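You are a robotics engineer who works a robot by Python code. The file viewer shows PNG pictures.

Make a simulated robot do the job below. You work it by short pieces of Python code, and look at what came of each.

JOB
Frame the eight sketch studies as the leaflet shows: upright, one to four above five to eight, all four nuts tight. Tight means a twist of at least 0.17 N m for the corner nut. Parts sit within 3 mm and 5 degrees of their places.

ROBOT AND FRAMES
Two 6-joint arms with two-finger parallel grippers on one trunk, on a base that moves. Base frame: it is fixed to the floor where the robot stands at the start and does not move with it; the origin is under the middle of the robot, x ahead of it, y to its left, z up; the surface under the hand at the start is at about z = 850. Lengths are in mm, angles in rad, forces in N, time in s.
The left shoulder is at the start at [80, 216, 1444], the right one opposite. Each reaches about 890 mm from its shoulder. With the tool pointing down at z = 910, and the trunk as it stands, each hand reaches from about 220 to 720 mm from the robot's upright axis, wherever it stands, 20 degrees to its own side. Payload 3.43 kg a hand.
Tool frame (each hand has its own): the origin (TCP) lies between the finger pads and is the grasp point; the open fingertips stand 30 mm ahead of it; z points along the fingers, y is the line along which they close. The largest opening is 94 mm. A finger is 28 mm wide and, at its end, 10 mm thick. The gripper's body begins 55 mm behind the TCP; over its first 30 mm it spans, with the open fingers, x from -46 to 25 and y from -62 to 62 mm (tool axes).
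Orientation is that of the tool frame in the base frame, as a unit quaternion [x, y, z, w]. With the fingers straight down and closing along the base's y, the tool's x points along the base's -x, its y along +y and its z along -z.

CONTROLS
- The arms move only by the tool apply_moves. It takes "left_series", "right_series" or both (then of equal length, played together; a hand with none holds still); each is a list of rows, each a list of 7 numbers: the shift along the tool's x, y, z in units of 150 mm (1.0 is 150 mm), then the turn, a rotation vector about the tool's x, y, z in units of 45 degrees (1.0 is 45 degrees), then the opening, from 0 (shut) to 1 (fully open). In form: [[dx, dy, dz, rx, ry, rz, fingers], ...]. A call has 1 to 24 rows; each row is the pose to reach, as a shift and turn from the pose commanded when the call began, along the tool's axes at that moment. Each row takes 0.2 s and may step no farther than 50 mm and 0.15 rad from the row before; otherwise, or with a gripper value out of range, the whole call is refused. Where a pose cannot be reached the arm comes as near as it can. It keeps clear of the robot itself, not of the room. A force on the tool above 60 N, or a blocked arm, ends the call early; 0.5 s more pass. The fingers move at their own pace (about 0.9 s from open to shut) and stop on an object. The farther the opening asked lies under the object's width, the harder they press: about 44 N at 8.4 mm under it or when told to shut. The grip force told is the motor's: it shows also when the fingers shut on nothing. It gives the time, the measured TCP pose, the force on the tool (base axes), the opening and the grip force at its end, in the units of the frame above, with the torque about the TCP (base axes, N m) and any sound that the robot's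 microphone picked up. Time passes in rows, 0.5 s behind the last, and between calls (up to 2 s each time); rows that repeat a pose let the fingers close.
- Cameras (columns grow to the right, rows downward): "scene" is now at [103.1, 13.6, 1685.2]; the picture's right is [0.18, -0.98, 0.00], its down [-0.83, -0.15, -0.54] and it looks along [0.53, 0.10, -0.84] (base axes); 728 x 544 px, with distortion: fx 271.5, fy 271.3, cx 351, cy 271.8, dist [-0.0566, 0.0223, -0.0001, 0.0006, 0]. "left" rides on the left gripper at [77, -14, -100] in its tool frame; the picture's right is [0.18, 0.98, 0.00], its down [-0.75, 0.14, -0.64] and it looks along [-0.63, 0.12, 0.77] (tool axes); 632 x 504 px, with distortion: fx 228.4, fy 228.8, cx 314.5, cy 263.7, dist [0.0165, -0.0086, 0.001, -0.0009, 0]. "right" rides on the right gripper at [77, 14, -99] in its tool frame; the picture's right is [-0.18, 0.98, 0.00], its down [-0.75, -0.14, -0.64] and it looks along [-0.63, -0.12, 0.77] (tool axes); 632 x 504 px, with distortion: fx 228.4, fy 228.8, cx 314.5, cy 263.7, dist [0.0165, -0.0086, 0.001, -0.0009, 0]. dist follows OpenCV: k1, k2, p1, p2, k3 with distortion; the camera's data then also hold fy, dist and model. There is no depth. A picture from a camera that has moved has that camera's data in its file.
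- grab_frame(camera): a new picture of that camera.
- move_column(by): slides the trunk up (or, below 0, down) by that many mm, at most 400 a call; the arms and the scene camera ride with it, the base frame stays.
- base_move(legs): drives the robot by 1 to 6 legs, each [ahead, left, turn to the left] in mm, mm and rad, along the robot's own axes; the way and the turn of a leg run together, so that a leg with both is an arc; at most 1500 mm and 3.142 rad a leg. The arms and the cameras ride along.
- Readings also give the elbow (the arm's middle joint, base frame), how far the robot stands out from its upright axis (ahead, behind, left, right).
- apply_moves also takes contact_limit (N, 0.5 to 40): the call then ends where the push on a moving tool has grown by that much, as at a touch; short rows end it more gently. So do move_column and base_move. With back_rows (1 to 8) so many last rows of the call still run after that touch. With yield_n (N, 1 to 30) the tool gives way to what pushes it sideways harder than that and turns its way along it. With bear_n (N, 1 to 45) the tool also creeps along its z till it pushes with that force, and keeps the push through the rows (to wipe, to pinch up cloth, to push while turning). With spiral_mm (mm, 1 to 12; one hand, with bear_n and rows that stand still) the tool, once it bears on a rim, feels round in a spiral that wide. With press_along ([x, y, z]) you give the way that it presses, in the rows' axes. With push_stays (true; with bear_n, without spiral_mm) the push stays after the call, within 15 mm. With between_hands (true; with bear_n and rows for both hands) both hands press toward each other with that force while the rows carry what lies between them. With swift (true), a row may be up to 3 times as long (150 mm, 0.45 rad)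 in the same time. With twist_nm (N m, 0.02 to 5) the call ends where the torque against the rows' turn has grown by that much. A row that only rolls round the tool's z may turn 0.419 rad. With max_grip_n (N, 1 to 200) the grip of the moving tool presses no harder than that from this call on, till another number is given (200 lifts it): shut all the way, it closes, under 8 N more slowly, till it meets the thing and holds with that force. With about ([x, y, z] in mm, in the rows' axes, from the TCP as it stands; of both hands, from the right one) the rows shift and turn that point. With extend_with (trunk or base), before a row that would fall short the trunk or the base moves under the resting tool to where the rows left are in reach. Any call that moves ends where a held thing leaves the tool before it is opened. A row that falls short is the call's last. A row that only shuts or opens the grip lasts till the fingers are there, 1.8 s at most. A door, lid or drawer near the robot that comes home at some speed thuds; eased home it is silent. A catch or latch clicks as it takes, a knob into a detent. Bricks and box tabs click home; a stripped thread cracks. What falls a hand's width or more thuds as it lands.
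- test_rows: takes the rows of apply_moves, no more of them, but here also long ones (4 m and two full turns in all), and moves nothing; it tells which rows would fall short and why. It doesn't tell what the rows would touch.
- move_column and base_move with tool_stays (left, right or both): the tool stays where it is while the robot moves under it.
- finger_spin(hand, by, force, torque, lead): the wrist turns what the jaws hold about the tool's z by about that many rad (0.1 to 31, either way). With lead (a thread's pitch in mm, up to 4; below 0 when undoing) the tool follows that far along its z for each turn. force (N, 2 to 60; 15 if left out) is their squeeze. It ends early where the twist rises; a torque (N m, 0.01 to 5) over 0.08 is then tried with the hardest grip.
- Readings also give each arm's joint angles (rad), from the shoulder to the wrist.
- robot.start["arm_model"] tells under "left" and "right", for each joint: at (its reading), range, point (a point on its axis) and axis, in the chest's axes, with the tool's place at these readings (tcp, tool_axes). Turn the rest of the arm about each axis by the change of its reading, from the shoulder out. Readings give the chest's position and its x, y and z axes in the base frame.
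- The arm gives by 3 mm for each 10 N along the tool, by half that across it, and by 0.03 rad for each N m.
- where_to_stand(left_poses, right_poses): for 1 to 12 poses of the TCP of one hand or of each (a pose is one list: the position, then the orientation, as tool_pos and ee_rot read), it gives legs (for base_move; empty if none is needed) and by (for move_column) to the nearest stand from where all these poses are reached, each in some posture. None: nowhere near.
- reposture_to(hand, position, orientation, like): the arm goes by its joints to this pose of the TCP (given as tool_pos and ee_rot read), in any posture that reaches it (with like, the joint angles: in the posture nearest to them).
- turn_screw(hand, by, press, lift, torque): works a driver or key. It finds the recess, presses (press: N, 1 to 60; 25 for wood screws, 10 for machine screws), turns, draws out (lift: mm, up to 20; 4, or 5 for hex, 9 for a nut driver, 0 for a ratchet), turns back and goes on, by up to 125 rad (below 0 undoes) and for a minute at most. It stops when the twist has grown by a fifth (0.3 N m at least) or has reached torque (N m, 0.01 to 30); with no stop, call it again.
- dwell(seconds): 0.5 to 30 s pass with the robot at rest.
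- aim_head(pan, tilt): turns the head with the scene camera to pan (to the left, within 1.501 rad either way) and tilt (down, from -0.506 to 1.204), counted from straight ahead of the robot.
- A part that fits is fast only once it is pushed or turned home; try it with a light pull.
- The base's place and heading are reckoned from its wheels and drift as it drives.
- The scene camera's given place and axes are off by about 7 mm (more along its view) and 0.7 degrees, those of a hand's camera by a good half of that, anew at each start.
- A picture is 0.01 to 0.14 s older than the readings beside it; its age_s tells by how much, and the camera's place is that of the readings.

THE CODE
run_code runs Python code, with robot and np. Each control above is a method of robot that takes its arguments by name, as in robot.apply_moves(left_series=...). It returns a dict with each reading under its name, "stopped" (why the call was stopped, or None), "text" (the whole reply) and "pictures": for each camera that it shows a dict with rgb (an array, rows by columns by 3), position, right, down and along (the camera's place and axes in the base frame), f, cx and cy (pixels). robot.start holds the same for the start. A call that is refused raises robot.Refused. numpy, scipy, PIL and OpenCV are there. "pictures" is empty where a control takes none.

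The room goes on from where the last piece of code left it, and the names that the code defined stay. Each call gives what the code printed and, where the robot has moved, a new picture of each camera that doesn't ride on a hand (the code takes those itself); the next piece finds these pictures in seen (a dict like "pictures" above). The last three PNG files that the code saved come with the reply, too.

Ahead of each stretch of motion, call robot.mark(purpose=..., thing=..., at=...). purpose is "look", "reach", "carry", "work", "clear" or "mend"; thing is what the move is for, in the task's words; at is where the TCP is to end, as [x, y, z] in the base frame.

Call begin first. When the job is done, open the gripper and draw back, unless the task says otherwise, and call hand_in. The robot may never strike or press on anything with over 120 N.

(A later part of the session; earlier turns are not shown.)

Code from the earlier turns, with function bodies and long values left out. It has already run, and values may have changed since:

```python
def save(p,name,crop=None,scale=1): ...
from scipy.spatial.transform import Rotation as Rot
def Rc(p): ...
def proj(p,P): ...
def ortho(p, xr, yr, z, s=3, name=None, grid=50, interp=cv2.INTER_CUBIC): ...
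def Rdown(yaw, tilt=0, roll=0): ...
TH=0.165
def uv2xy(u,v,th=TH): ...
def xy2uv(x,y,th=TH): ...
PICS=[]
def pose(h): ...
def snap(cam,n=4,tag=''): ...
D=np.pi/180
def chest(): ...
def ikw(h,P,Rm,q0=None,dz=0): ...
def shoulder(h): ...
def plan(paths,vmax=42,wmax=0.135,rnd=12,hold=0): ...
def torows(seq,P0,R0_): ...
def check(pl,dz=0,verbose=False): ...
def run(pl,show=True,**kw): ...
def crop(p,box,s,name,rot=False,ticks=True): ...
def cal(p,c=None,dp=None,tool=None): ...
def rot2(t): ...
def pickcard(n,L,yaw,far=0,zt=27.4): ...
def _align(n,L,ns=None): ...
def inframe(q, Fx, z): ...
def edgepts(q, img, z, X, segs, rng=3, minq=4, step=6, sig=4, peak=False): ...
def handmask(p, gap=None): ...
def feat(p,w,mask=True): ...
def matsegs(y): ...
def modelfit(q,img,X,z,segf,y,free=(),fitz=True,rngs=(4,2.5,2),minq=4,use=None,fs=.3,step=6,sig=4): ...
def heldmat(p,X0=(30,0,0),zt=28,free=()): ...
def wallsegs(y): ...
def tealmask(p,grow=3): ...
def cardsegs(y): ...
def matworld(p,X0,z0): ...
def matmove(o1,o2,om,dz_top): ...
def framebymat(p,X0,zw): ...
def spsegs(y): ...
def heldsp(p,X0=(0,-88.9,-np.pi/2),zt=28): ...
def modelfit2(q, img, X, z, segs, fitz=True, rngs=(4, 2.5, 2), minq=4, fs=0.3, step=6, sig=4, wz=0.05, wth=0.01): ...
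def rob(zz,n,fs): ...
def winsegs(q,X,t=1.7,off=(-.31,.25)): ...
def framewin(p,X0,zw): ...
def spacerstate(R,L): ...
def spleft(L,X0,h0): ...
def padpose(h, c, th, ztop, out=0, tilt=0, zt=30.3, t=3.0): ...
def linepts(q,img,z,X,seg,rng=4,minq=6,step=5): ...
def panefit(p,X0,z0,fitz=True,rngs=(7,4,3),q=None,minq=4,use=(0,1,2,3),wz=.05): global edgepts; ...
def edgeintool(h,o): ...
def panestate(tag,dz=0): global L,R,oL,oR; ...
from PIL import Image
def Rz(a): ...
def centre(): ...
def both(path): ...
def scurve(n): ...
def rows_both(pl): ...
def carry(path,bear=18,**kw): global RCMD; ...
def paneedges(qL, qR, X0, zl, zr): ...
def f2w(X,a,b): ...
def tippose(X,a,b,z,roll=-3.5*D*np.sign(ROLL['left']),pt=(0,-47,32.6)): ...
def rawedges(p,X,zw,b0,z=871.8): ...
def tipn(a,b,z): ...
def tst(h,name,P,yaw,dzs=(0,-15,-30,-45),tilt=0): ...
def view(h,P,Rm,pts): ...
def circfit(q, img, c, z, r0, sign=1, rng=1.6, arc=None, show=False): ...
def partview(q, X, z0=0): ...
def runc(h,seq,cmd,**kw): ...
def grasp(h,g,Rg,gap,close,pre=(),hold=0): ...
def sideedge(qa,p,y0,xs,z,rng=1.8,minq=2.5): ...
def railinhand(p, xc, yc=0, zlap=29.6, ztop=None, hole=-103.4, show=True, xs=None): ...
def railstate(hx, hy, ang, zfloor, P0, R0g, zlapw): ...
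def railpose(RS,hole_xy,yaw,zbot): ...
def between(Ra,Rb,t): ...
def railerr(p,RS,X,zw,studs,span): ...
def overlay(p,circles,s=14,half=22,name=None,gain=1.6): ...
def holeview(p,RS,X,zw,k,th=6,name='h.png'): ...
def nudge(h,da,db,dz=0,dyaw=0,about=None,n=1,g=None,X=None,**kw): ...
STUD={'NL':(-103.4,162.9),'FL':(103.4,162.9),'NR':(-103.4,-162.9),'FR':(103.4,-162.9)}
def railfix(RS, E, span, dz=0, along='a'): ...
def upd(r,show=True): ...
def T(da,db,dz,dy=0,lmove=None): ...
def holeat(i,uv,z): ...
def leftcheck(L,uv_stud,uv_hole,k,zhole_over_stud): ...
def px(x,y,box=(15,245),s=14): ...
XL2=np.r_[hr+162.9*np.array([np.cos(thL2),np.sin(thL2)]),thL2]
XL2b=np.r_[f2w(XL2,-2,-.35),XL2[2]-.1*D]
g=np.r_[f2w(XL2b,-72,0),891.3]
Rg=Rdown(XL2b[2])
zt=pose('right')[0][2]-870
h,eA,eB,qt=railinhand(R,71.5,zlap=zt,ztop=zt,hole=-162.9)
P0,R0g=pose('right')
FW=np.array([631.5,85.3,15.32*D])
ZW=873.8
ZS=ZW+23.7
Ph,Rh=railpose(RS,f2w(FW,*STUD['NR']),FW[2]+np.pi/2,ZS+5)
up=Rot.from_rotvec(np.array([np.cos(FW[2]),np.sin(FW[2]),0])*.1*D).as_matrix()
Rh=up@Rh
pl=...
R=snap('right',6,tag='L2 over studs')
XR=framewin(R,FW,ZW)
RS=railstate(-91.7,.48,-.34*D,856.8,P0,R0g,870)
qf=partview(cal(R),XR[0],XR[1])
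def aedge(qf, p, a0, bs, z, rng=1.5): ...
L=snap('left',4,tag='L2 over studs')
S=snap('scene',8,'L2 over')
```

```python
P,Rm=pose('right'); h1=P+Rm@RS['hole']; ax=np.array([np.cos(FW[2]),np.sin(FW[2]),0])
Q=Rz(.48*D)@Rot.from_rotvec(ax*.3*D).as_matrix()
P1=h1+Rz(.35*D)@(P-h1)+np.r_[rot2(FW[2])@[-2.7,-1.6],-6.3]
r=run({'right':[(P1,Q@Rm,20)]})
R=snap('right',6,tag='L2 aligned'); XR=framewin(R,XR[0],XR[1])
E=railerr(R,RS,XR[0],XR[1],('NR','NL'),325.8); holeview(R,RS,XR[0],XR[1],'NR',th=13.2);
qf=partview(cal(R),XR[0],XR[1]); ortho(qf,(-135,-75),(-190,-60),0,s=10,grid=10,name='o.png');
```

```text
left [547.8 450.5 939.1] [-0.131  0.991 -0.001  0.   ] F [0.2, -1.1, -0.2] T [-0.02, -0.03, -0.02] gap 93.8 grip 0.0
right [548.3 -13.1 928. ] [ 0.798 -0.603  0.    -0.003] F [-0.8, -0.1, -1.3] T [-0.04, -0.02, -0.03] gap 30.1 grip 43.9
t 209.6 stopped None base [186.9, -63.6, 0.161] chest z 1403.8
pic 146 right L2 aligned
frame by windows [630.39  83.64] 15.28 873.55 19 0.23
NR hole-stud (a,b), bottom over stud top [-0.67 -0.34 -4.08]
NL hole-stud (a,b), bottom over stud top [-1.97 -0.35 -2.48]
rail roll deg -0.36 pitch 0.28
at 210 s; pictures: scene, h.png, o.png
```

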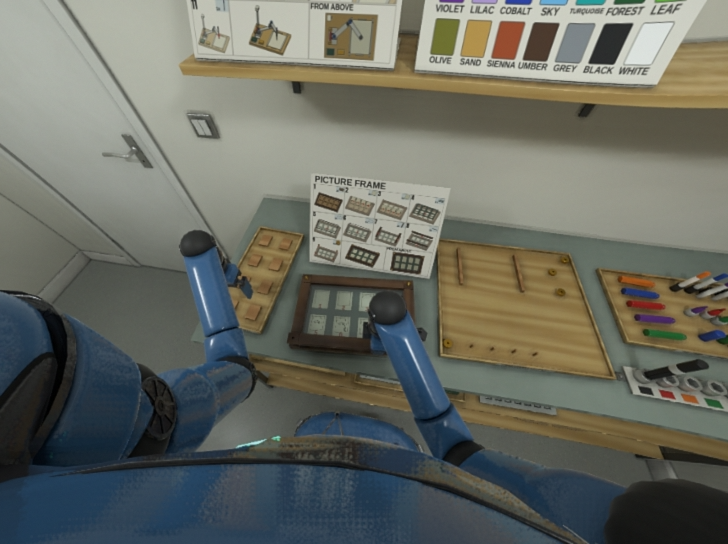

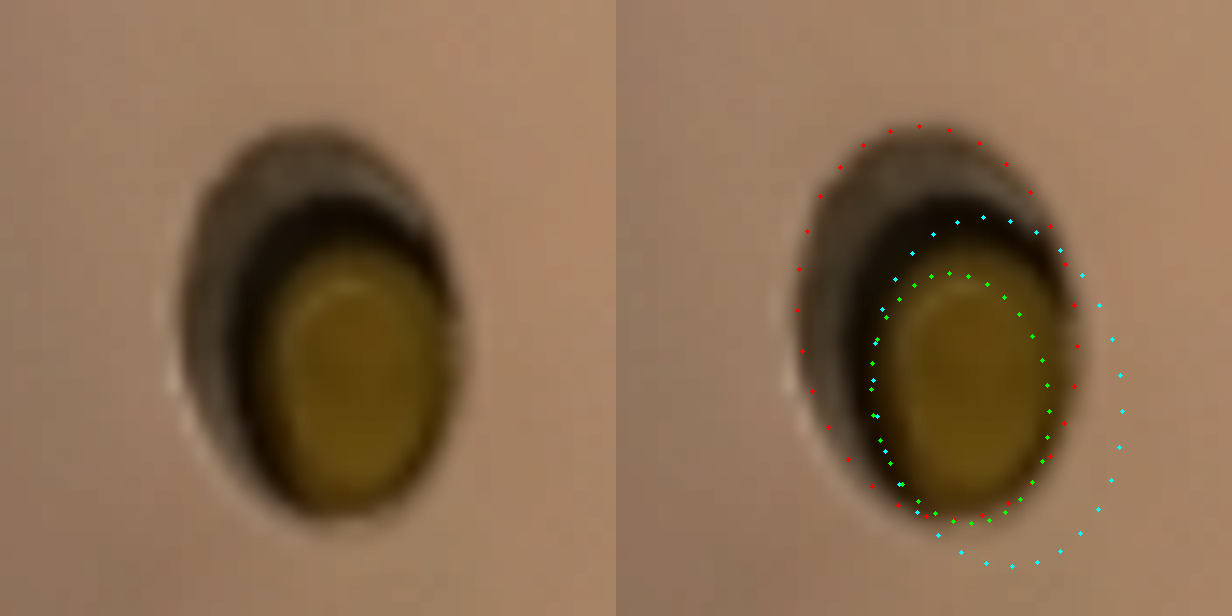

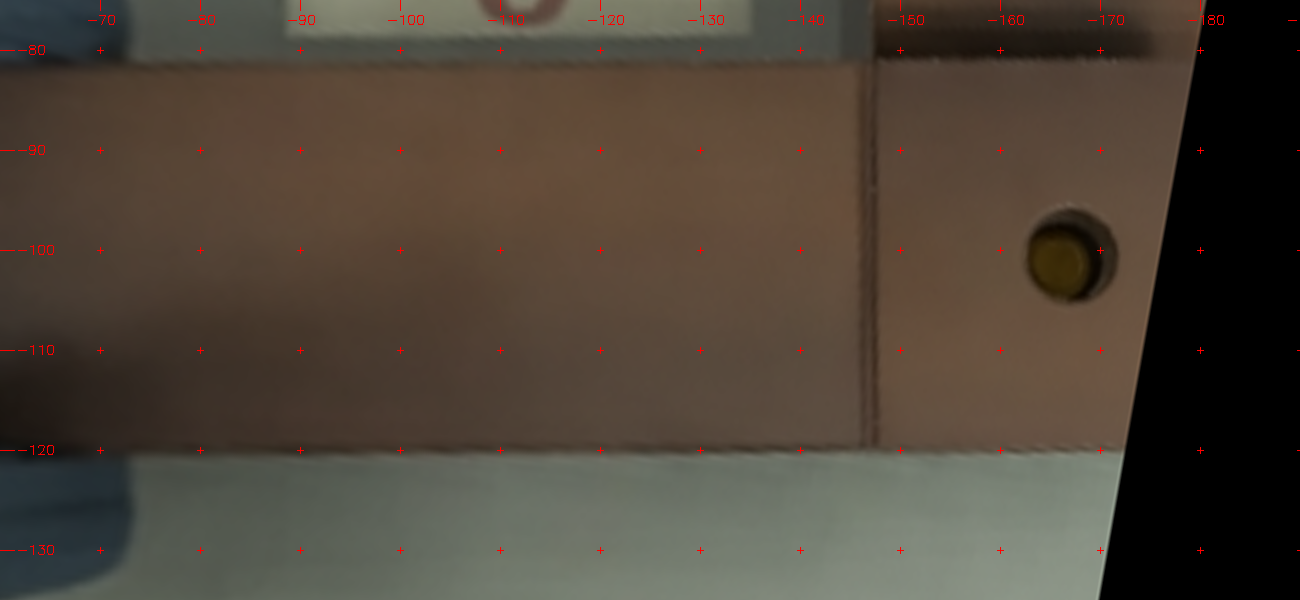

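```python
P,Rm=pose('right'); Q=Rz(-.3*D); P1=P+np.r_[rot2(FW[2])@[.5,0],0]
robot.mark(purpose='carry',thing='long rail',at=(P-[0,0,20]).round().tolist())
r=run({'right':[(P1+[0,0,-z],Q@Rm,20) for z in (.3,1.5,3.5,6,8.5,10.3)]},contact_limit=3)
R=snap('right',6,tag='L2 on studs'); XR=framewin(R,XR[0],XR[1])
E=railerr(R,RS,XR[0],XR[1],('NR','NL'),325.8); holeview(R,RS,XR[0],XR[1],'NR',th=13.2);
qf=partview(cal(R),XR[0],XR[1]); ortho(qf,(-135,-75),(-190,-60),13.2,s=10,grid=10,name='o.png');
S=snap('scene',8,'L2 on studs'); crop(S,(275,315,325,360),16,'s.png');
```

```text
left [548.  450.7 938.9] [-0.131  0.991 -0.001  0.   ] F [0.3, 0.8, -0.7] T [0.01, -0.01, 0.02] gap 93.8 grip 0.1
right [547.7 -12.8 917.1] [ 0.798 -0.603  0.    -0.003] F [0.6, -0.1, -0.7] T [-0.09, -0.02, -0.05] gap 30.1 grip 44.0
t 211.2 stopped None base [186.9, -63.6, 0.161] chest z 1403.8
pic 147 right L2 on studs
frame by windows [629.19  83.86] 15.32 873.8 19 0.24
NR hole-stud (a,b), bottom over stud top [ -0.19  -0.35 -15.23]
NL hole-stud (a,b), bottom over stud top [ -1.25  -0.36 -13.63]
rail roll deg -0.36 pitch 0.28
pic 148 scene L2 on studs
at 211 s; pictures: scene, h.png, o.png, s.png
```

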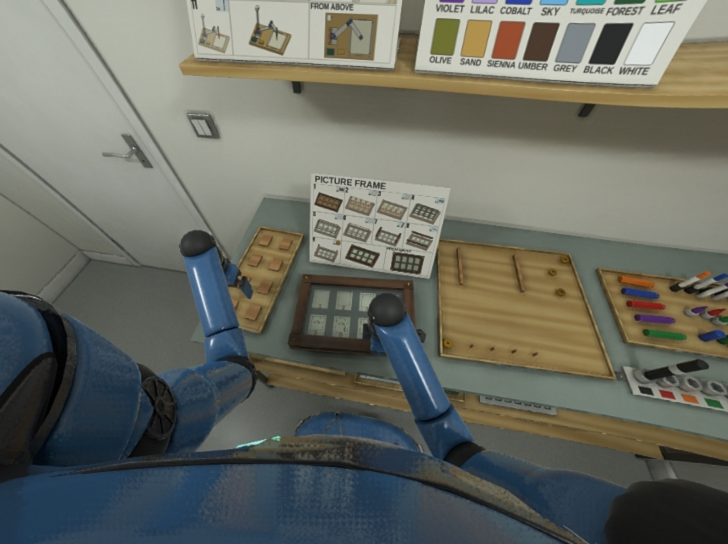

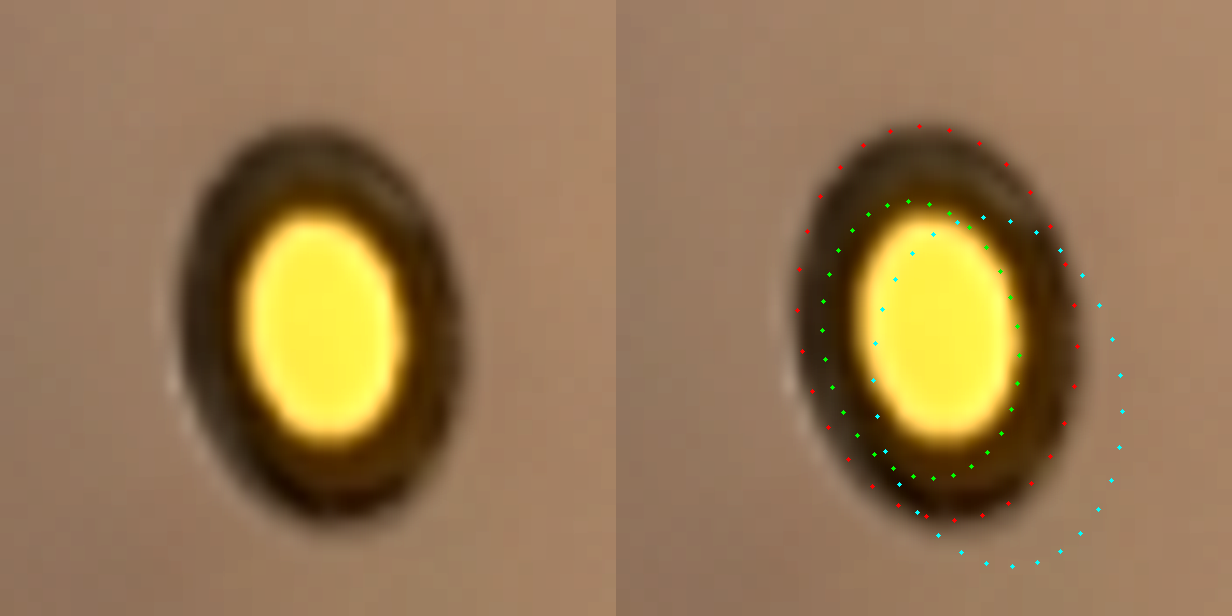

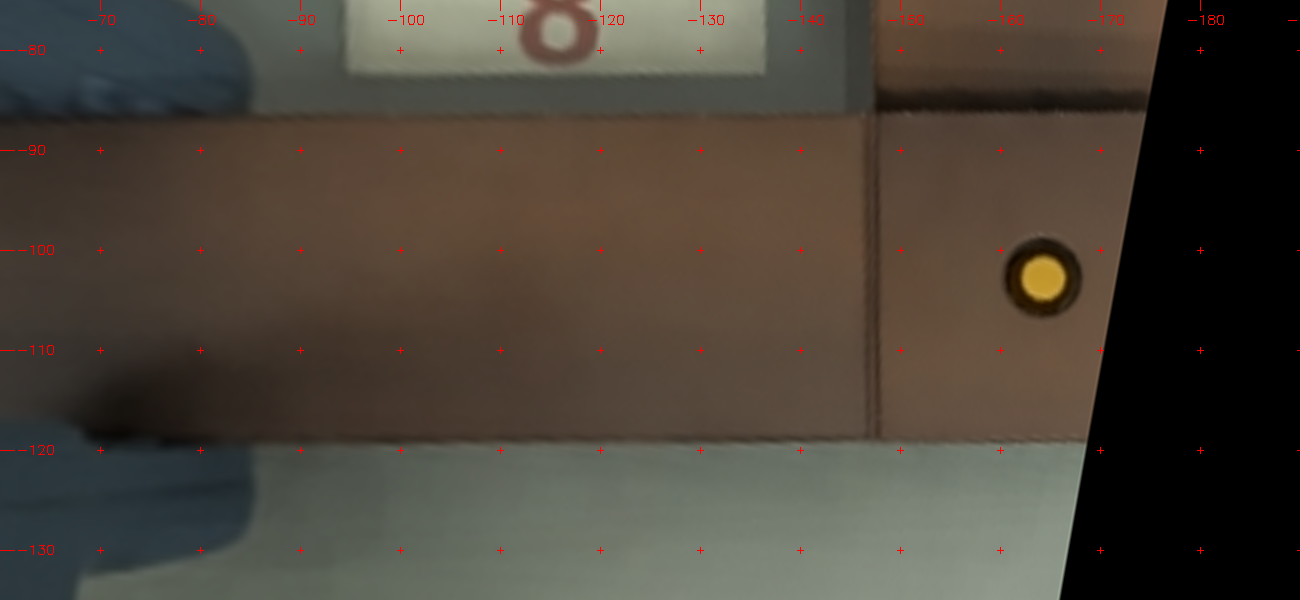

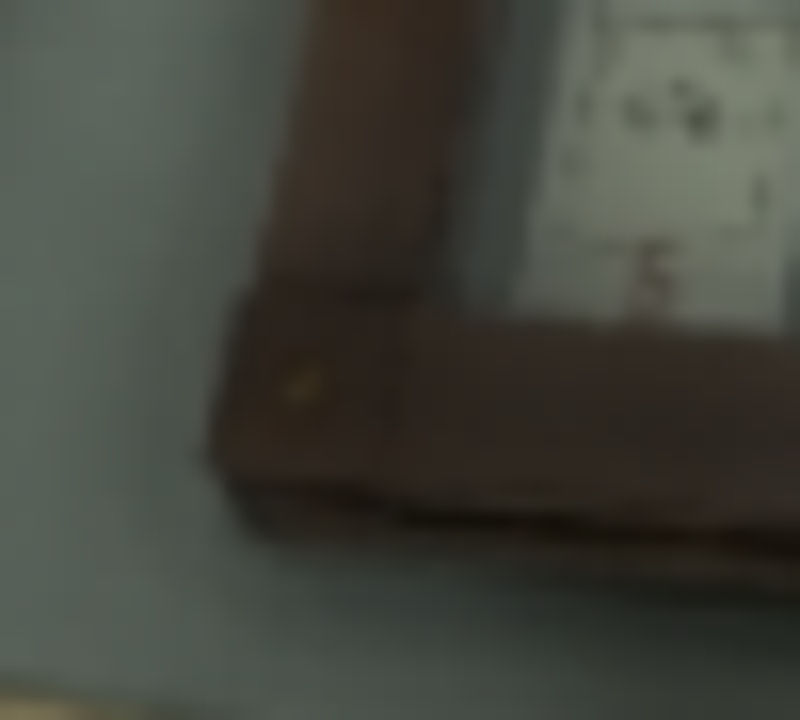

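```python
P,Rm=pose('right'); P1=P+np.r_[rot2(FW[2])@[-.6,.4],0]
r=run({'right':[(P1+[0,0,-z],Rm,20) for z in (.3,1.5,3,5,7,8.5,9.3)]},contact_limit=5)
R=snap('right',6,tag='L2 down'); XR=framewin(R,XR[0],XR[1])
E=railerr(R,RS,XR[0],XR[1],('NR','NL'),325.8); save(R,'r.png',scale=2)
S=snap('scene',8,'L2 down'); crop(S,(275,315,325,360),16,'s.png');
```

```text
left [548.1 450.7 938.8] [-0.131  0.991 -0.001  0.   ] F [0.3, -0.1, -0.3] T [0.02, 0.0, 0.01] gap 93.8 grip 0.0
right [547.4 -10.6 910.5] [ 0.796 -0.605  0.    -0.003] F [2.5, 0.5, 0.1] T [0.02, -0.04, -0.13] gap 30.1 grip 44.0
t 213.0 stopped None base [187.0, -63.6, 0.161] chest z 1403.8
pic 149 right L2 down
frame by windows [629.87  85.41] 15.17 874.65 18 0.26
NR hole-stud (a,b), bottom over stud top [ -1.05   0.26 -22.69]
NL hole-stud (a,b), bottom over stud top [ -1.14   0.26 -21.08]
rail roll deg -0.36 pitch 0.28
pic 150 scene L2 down
at 213 s; pictures: scene, r.png, s.png
```

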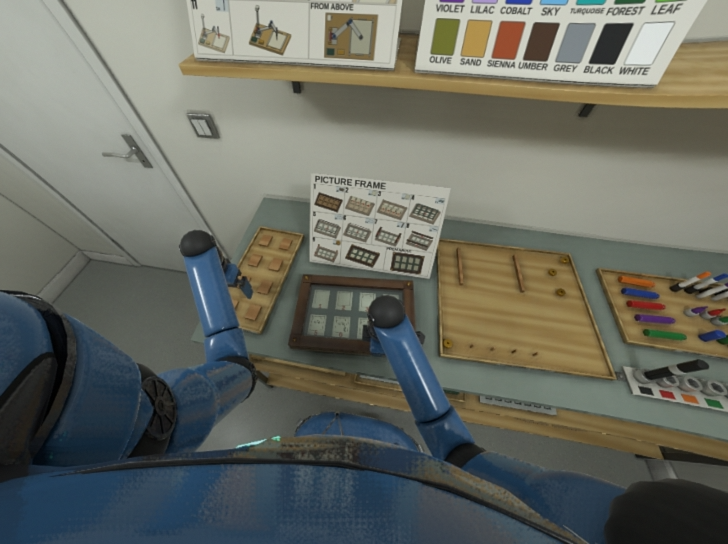

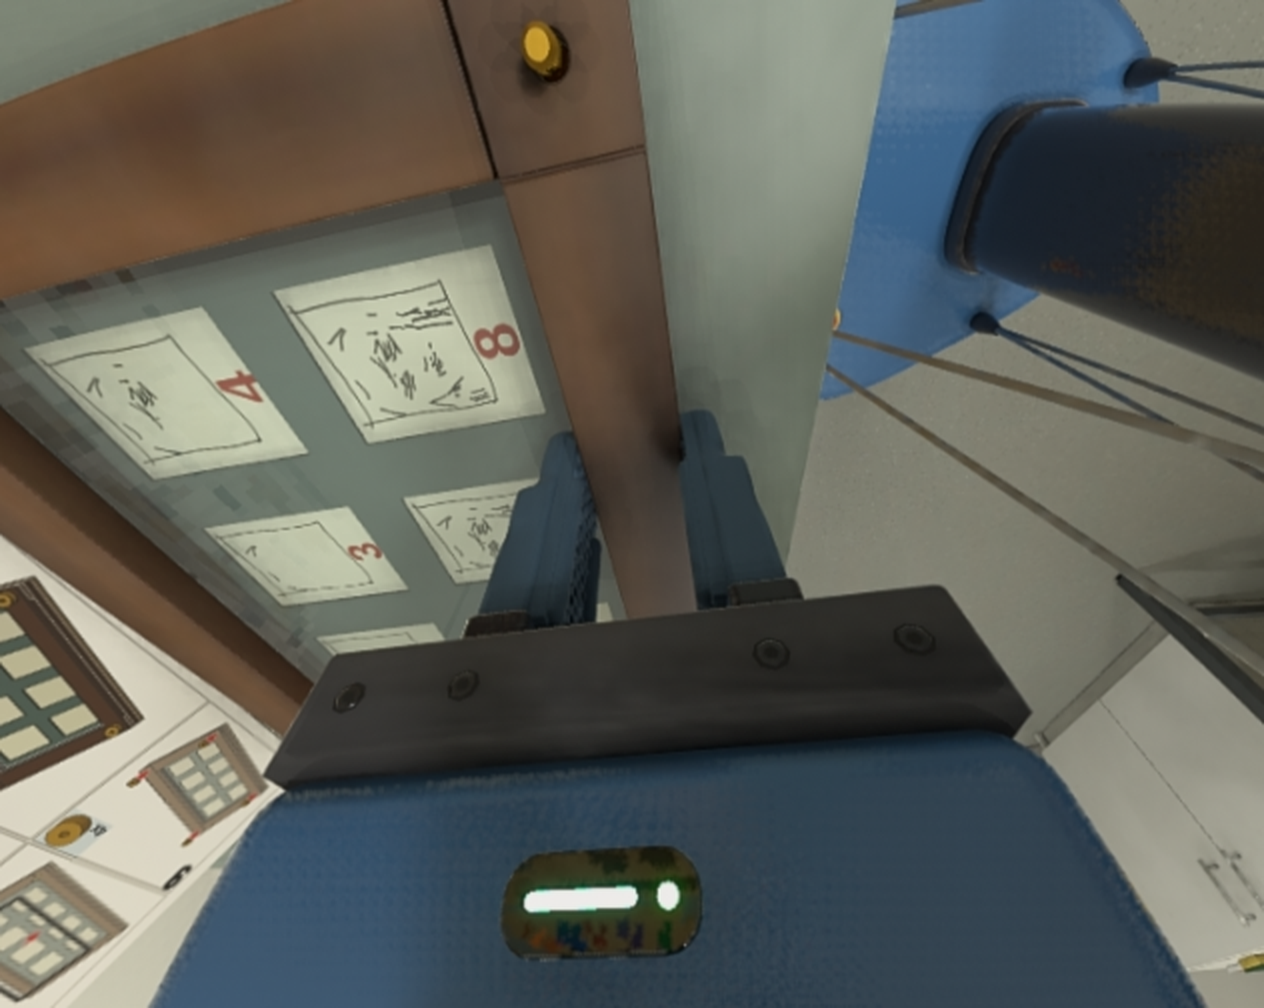

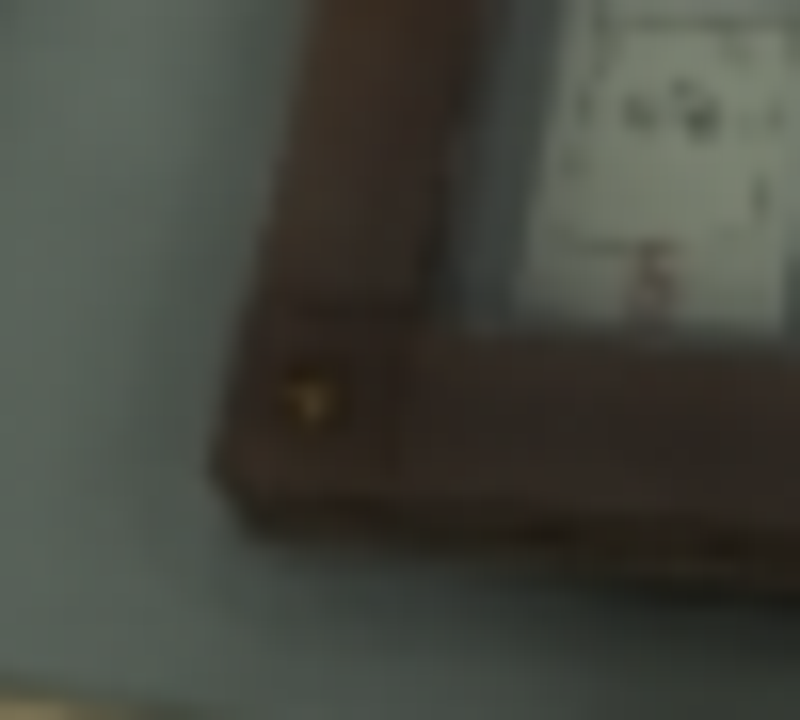

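```python
NUT={'N1':np.array([637,-201.]),'N2':np.array([932,-530.]),'N3':np.array([1008,-507.]),'N4':np.array([1078,-553.])}
c,A=chest(); print(xy2uv(*c[:2]))
def reach(h,P,dv,dz,yaw=TH,maxlean=30):
    # smallest outward lean that reaches P with the base shifted by dv and the trunk by dz
    Pq=np.array(P,float)-np.r_[uv2xy(0,dv),0]; sh=shoulder(h); az=np.arctan2(*(Pq-sh)[1::-1])
    for t in range(0,maxlean,1):
        q,e=ikw(h,Pq,Rdown(az,t*D),np.array([0,.5,0,1.2,0,-1.7,0]),dz)
        if e<.3 and q[3]>.2: return t,round(float(q[0]),2),round(float(q[1]),2),round(float(q[5]),2)
    return None
for dv in (-230,-280,-330):
  for dz in (0,-40,-80,-130):
    print('dv',dv,'dz',dz,{k:reach('right',np.r_[v,892],dv,dz) for k,v in NUT.items() if k!='N1'})
    print('     R',{k:reach('right',np.r_[f2w(FW,*STUD[k]),932],dv,dz) for k in ('NR','FR')},'L',{k:reach('left',np.r_[f2w(FW,*STUD[k]),932],dv,dz) for k in STUD})
```

```text
[175.29603762 -93.05664508]
dv -230 dz 0 {'N2': (0, 0.23, 0.79, -1.44), 'N3': (18, 0.19, 0.95, -0.93), 'N4': None}
     R {'NR': (0, -0.87, 0.3, -1.9), 'FR': (0, -0.64, 0.93, -1.43)} L {'NL': (0, 0.75, 0.03, -1.99), 'FL': (0, 0.51, 0.53, -1.77), 'NR': (0, -0.27, -0.1, -2.0), 'FR': (0, -0.12, 0.44, -1.83)}
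dv -230 dz -40 {'N2': (0, 0.23, 0.76, -1.6), 'N3': (12, 0.19, 1.0, -1.14), 'N4': None}
     R {'NR': (1, -0.87, 0.32, -2.0), 'FR': (0, -0.64, 0.89, -1.6)} L {'NL': (7, 0.75, 0.01, -2.0), 'FL': (0, 0.51, 0.55, -1.88), 'NR': (7, -0.27, -0.12, -2.0), 'FR': (0, -0.12, 0.46, -1.94)}
dv -230 dz -80 {'N2': (0, 0.23, 0.75, -1.73), 'N3': (7, 0.19, 1.08, -1.27), 'N4': None}
     R {'NR': (9, -0.87, 0.29, -2.01), 'FR': (0, -0.64, 0.88, -1.73)} L {'NL': (14, 0.75, -0.01, -2.0), 'FL': (0, 0.51, 0.58, -1.99), 'NR': (14, -0.27, -0.14, -2.01), 'FR': (4, -0.12, 0.46, -2.0)}
dv -230 dz -130 {'N2': (0, 0.23, 0.77, -1.87), 'N3': (3, 0.19, 1.13, -1.46), 'N4': (25, 0.25, 1.14, -1.0)}
     R {'NR': (19, -0.87, 0.27, -2.0), 'FR': (0, -0.64, 0.91, -1.87)} L {'NL': (23, 0.75, -0.01, -2.0), 'FL': (10, 0.51, 0.54, -2.01), 'NR': (23, -0.27, -0.14, -2.01), 'FR': (14, -0.12, 0.43, -2.01)}
dv -280 dz 0 {'N2': (0, 0.15, 0.74, -1.49), 'N3': (16, 0.11, 0.91, -1.01), 'N4': None}
     R {'NR': (0, -0.93, 0.41, -1.84), 'FR': (7, -0.7, 1.02, -1.21)} L {'NL': (0, 0.84, 0.13, -1.96), 'FL': (0, 0.59, 0.62, -1.7), 'NR': (0, -0.11, -0.12, -2.0), 'FR': (0, -0.02, 0.43, -1.83)}
dv -280 dz -40 {'N2': (0, 0.15, 0.71, -1.63), 'N3': (10, 0.11, 0.98, -1.2), 'N4': None}
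     R {'NR': (0, -0.93, 0.44, -1.96), 'FR': (3, -0.7, 1.05, -1.38)} L {'NL': (6, 0.84, 0.11, -1.99), 'FL': (0, 0.59, 0.63, -1.82), 'NR': (7, -0.11, -0.15, -2.0), 'FR': (0, -0.02, 0.45, -1.95)}
dv -280 dz -80 {'N2': (0, 0.15, 0.72, -1.76), 'N3': (5, 0.11, 1.07, -1.33), 'N4': (28, 0.18, 1.02, -0.9)}
     R {'NR': (5, -0.93, 0.43, -2.01), 'FR': (0, -0.7, 1.08, -1.53)} L {'NL': (13, 0.84, 0.09, -2.0), 'FL': (0, 0.59, 0.66, -1.93), 'NR': (14, -0.11, -0.17, -2.0), 'FR': (5, -0.02, 0.44, -2.0)}
dv -280 dz -130 {'N2': (0, 0.15, 0.74, -1.89), 'N3': (1, 0.11, 1.12, -1.51), 'N4': (21, 0.18, 1.19, -1.04)}
     R {'NR': (15, -0.93, 0.4, -2.01), 'FR': (0, -0.7, 1.06, -1.71)} L {'NL': (22, 0.84, 0.09, -2.0), 'FL': (6, 0.59, 0.65, -2.0), 'NR': None, 'FR': (15, -0.02, 0.41, -2.0)}
dv -330 dz 0 {'N2': (0, 0.06, 0.71, -1.51), 'N3': (14, 0.04, 0.96, -1.0), 'N4': None}
     R {'NR': (0, -0.99, 0.54, -1.77), 'FR': (18, -0.75, 0.98, -1.04)} L {'NL': (0, 0.92, 0.23, -1.93), 'FL': (0, 0.66, 0.74, -1.61), 'NR': (0, 0.06, -0.13, -2.0), 'FR': (0, 0.08, 0.43, -1.83)}
dv -330 dz -40 {'N2': (0, 0.06, 0.69, -1.65), 'N3': (8, 0.04, 1.05, -1.16), 'N4': None}
     R {'NR': (0, -0.99, 0.56, -1.88), 'FR': (12, -0.75, 1.12, -1.13)} L {'NL': (3, 0.92, 0.23, -2.01), 'FL': (0, 0.66, 0.74, -1.74), 'NR': (7, 0.06, -0.15, -2.0), 'FR': (0, 0.08, 0.46, -1.95)}
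dv -330 dz -80 {'N2': (0, 0.06, 0.7, -1.77), 'N3': (4, 0.04, 1.06, -1.36), 'N4': (25, 0.11, 1.04, -0.95)}
     R {'NR': (0, -0.99, 0.59, -1.99), 'FR': (9, -0.75, 1.1, -1.34)} L {'NL': (11, 0.92, 0.21, -2.01), 'FL': (0, 0.66, 0.75, -1.85), 'NR': (14, 0.06, -0.17, -2.0), 'FR': (4, 0.08, 0.45, -2.01)}
dv -330 dz -130 {'N2': (0, 0.06, 0.72, -1.91), 'N3': (0, 0.04, 1.11, -1.53), 'N4': (19, 0.11, 1.13, -1.14)}
     R {'NR': (10, -0.99, 0.54, -2.0), 'FR': (5, -0.75, 1.21, -1.46)} L {'NL': (20, 0.92, 0.2, -2.01), 'FL': (0, 0.66, 0.79, -1.98), 'NR': None, 'FR': (15, 0.08, 0.42, -2.0)}
at 213 s; pictures: none, as the robot has not moved
```

```python
S=snap('scene',6,'base view'); save(S,'s.png',scale=2)
XT=np.array([0,0,TH])
qs=partview(S,XT); qr=partview(cal(PICS[149]),XT); print(qs['position'],qr['position'])
a=ortho(qs,(-150,700),(-550,400),300,s=.7,grid=100); b=ortho(qr,(-150,700),(-550,400),300,s=.7,grid=100)
Image.fromarray(np.hstack([a,b])).save('o.png')
print([k for k in robot.start.keys()])
```

```text
pic 151 scene base view
[ 278.32286777  -79.49485061 1645.5       ] [ 533.4452297  -178.59685369 1007.85217459]
['stopped', 'text', 'time', 'left_tool_pos', 'left_ee_rot', 'left_wrist_force', 'left_ft_torque', 'left_finger_gap', 'left_grip_force', 'left_joint angles', 'left_elbow', 'right_tool_pos', 'right_ee_rot', 'right_wrist_force', 'right_ft_torque', 'right_finger_gap', 'right_grip_force', 'right_joint angles', 'right_elbow', 'trunk travel left (down, up)', 'robot x, y, heading', 'stands out', 'chest position', 'chest axes', 'head pan, tilt', 'pictures', 'arm_model']
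at 213 s; pictures: s.png, o.png
```

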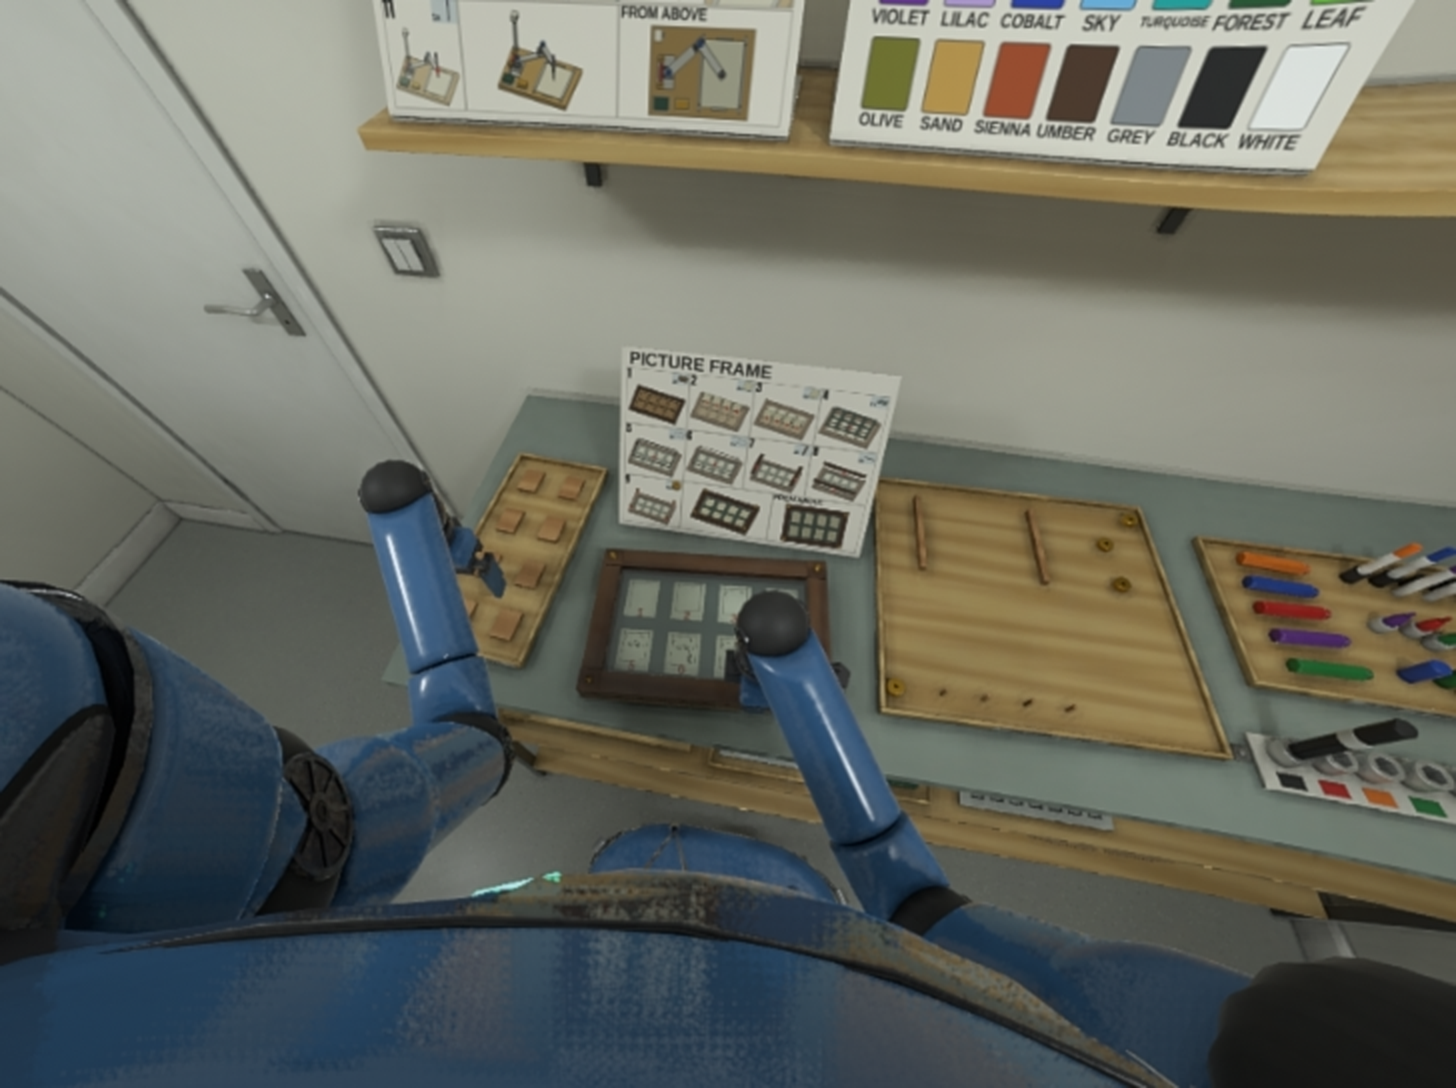

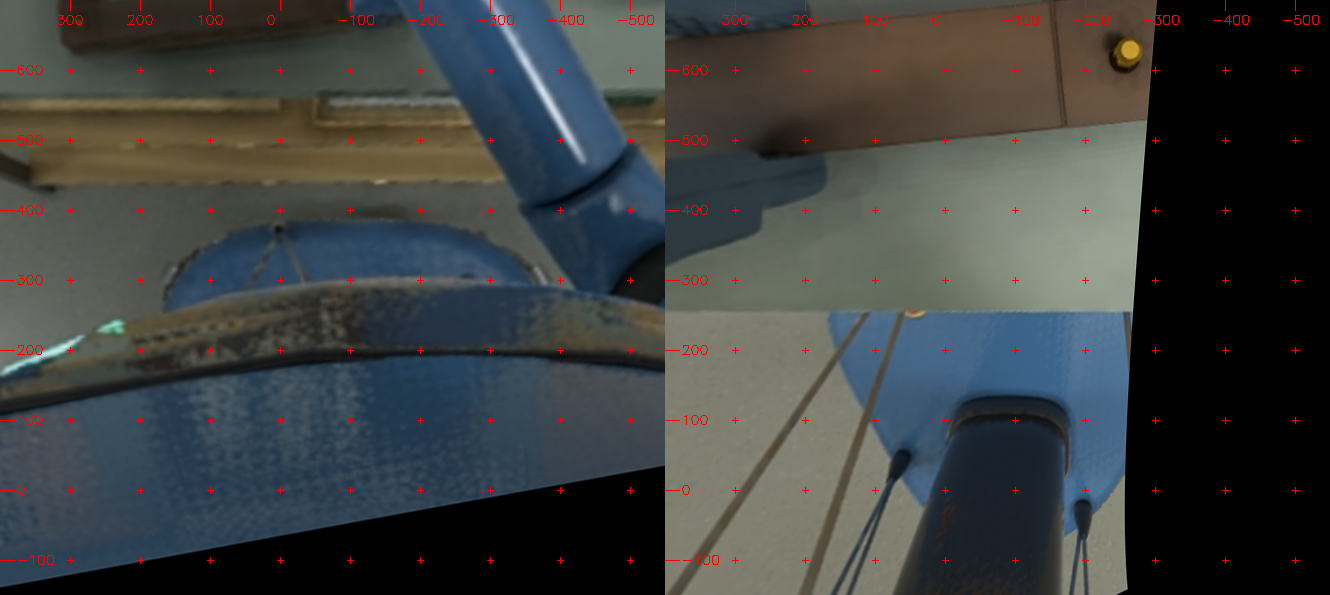

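```python
def minlean(dist,z,dz):
    sh=shoulder('right'); P=np.r_[sh[:2]+dist*np.array([np.cos(TH),np.sin(TH)]),z]
    for t in range(0,40):
        q,e=ikw('right',P,Rdown(TH,t*D),np.array([0,.5,0,1.2,0,-1.7,0]),dz)
        if e<.3 and q[3]>.2: return t
    return -1
ds=(600,620,635,650,665,680,700,716)
print('dist',ds)
for dz in (0,-40,-80,-120,-160,-200,-250): print(dz,[minlean(d,891,dz) for d in ds])
P,Rm=pose('right')
def Tw(h,wps):
    pl=plan({h:wps}); seq=pl[h]
    if len(seq)>24: seq=[seq[i] for i in np.linspace(0,len(seq)-1,24).round().astype(int)]
    return robot.test_rows(**{h+'_series':torows(seq,*pose(h))})['text'][:330]
for yw in (15,60,105):
    print('NL right',yw,Tw('right',[(P+[0,0,25],Rm,30),(np.r_[f2w(FW,*STUD['NL']),935],Rdown(yw*D),30),(np.r_[f2w(FW,*STUD['NL']),920],Rdown(yw*D),30)]))
```

```text
dist (600, 620, 635, 650, 665, 680, 700, 716)
0 [0, 3, 7, 12, 17, 22, 31, -1]
-40 [0, 0, 2, 6, 11, 16, 22, 29]
-80 [0, 0, 0, 2, 6, 11, 17, 22]
-120 [0, 0, 0, 0, 2, 7, 13, 18]
-160 [0, 0, 0, 0, 0, 4, 10, 14]
-200 [1, 0, 0, 0, 0, 2, 7, 12]
-250 [14, 8, 0, 0, 0, 0, 6, 10]
NL right 15 right hand would fall short: row 12, 13, 14 (row 12: the arm would meet the robot's body; short by 9.0 mm and 0.052 rad; no clear posture reaches the last pose from here; it does with the base 0.0 mm ahead and 100.0 to the left; it does with the tool turned by [-0.07, 0.244, 0.0] rad about the base axes; with extend_with the rob
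NL right 60 right hand would fall short: row 7, 8 (row 7: the arm would meet the robot's body; short by 21.0 mm and 0.07 rad; no clear posture reaches the last pose from here; it does with the base 0.0 mm ahead and 100.0 to the left; it does with the tool turned by [-0.07, 0.244, 0.0] rad about the base axes; with extend_with the robot look
NL right 105 right hand would fall short: row 7, 8 (row 7: the arm would meet the robot's body; short by 21.0 mm and 0.0 rad; no clear posture reaches the last pose from here; it does with the base 0.0 mm ahead and 100.0 to the left; it does with the tool turned by [-0.07, 0.244, 0.0] rad about the base axes; with extend_with the robot looks
at 213 s; pictures: scene
```

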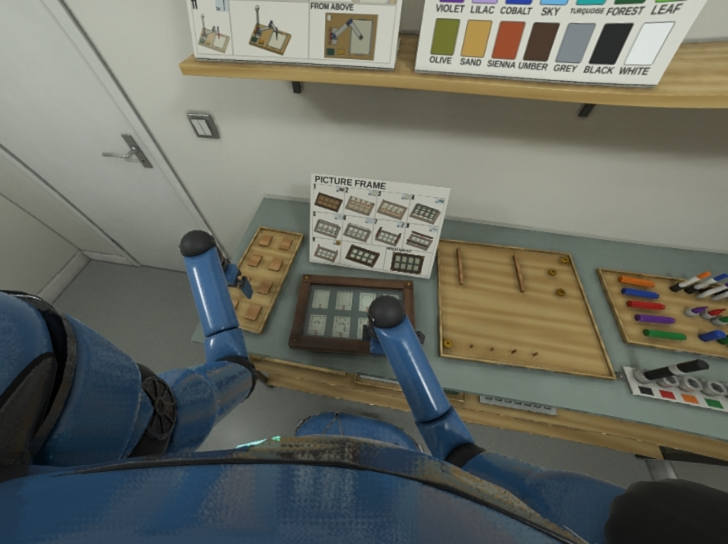

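```python
XT2=np.array([0,0,11.3*D])
def tv(i): return partview(cal(PICS[i]),XT2)
n1=rot2(-XT2[2])@NUT['N1']; n4=rot2(-XT2[2])@NUT['N4']; print(n1,n4)
for i in (121,100,99,96,93,87): print(i,tv(i)['position'].round())
a=np.hstack([ortho(tv(i),(n1[0]-50,n1[0]+40),(n1[1]-30,n1[1]+35),867,s=7,grid=10) for i in (121,100,99)])
Image.fromarray(a).save('o.png')
print([(i,p['cam'],p['tag']) for i,p in enumerate(PICS[76:86],76)])
a=np.hstack([ortho(tv(i),(n4[0]-45,n4[0]+45),(n4[1]-35,n4[1]+30),867,s=7,grid=10) for i in (96,87,83)])
Image.fromarray(a).save('o2.png')
```

```text
[ 585.2663625  -321.92124025] [ 948.74438415 -753.50984967]
121 [ 554. -197. 1007.]
100 [ 551. -269. 1044.]
99 [ 543. -371. 1047.]
96 [ 798. -585. 1059.]
93 [ 798. -585. 1059.]
87 [ 798. -589. 1001.]
[(76, 'right', 'spacer released'), (77, 'left', 'spacer released'), (78, 'right', 'spacer check'), (79, 'left', 'spacer check'), (80, 'right', 'before pane'), (81, 'left', 'before pane'), (82, 'scene', ''), (83, 'right', 'over pane'), (84, 'left', 'over pane'), (85, 'right', 'near pane')]
at 213 s; pictures: o.png, o2.png
```

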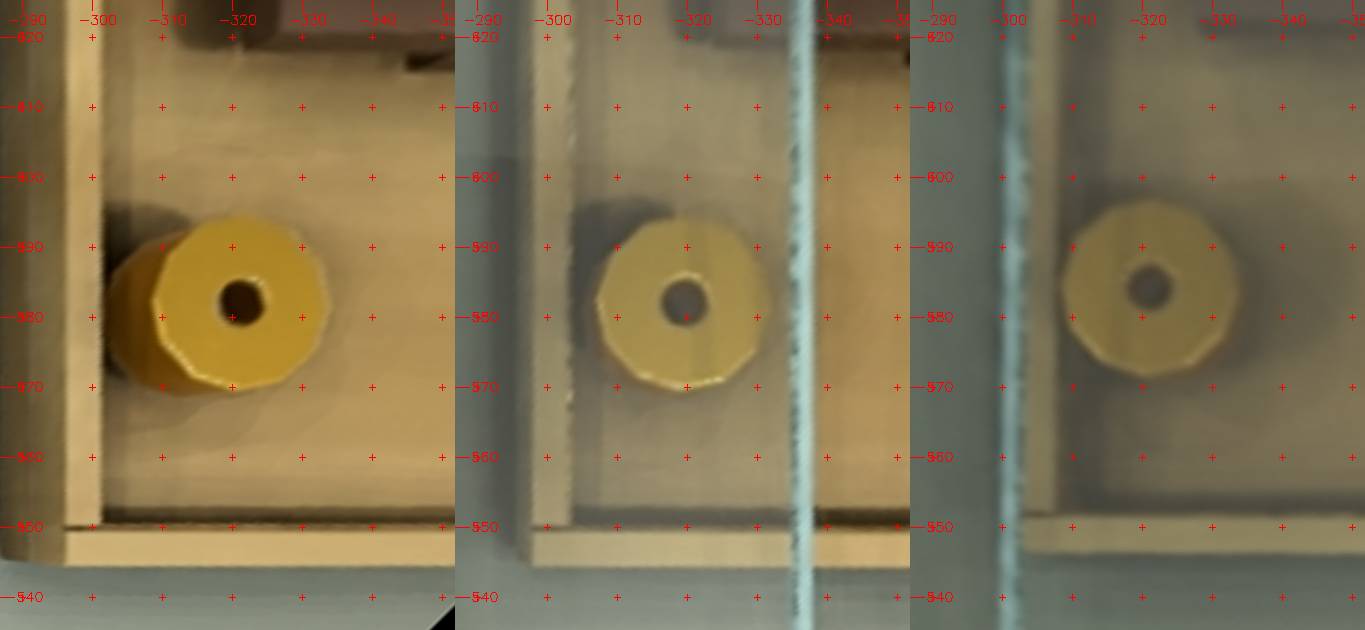

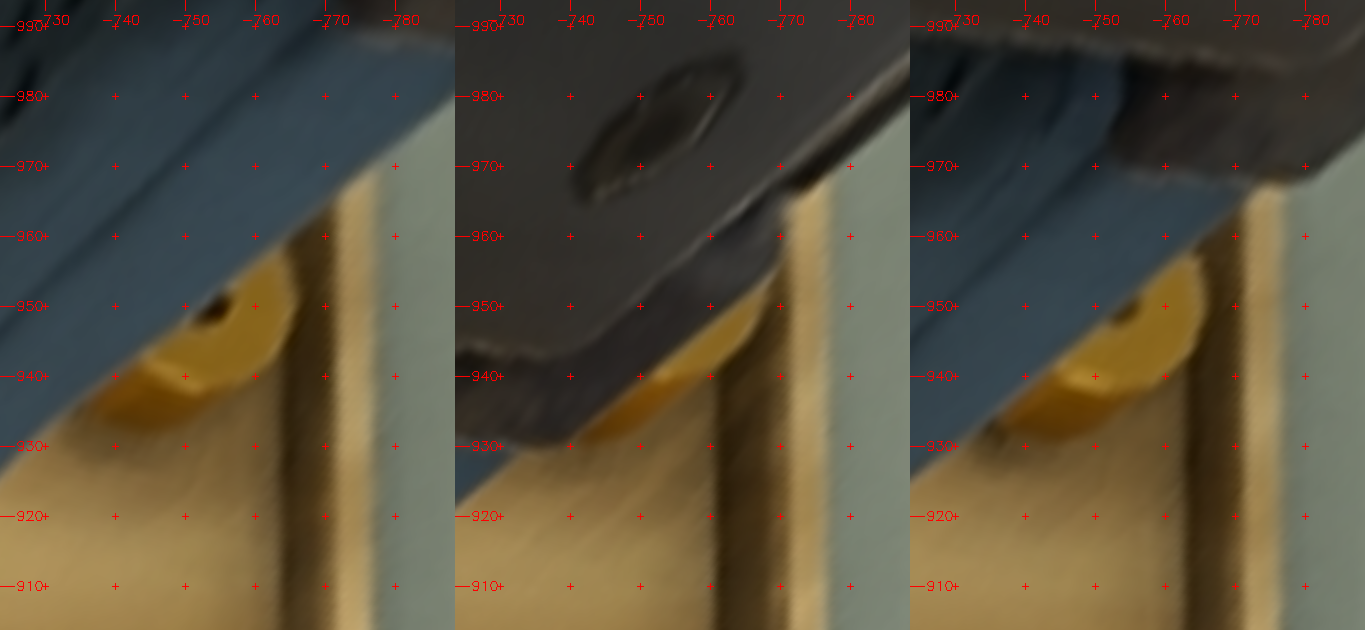

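```python
P,Rm=pose('right'); P1=P+np.r_[rot2(FW[2])@[.5,0],-1.2]
robot.mark(purpose='clear',thing='long rail',at=(P+[0,0,26]).round().tolist())
r=run({'right':[(P1,Rm,20),(P1,Rm,42),(P1+[0,0,12],Rm,42),(P1+[0,0,27],Rm,42)]})
R=snap('right',6,tag='rails done'); save(R,'r.png',scale=2)
S=snap('scene',8,'rails done'); crop(S,(275,260,435,370),7,'s.png');
```

```text
left [548.  450.8 938.9] [-0.131  0.991 -0.001  0.   ] F [-0.5, -0.1, -0.1] T [0.0, -0.01, 0.0] gap 93.8 grip 0.2
right [546.7 -12.1 935.9] [ 0.796 -0.605 -0.003  0.001] F [0.3, 0.4, -0.5] T [-0.03, -0.03, 0.01] gap 42.0 grip 0.0
t 214.5 stopped None base [186.9, -63.6, 0.161] chest z 1403.8
pic 152 right rails done
pic 153 scene rails done
at 214 s; pictures: scene, r.png, s.png
```

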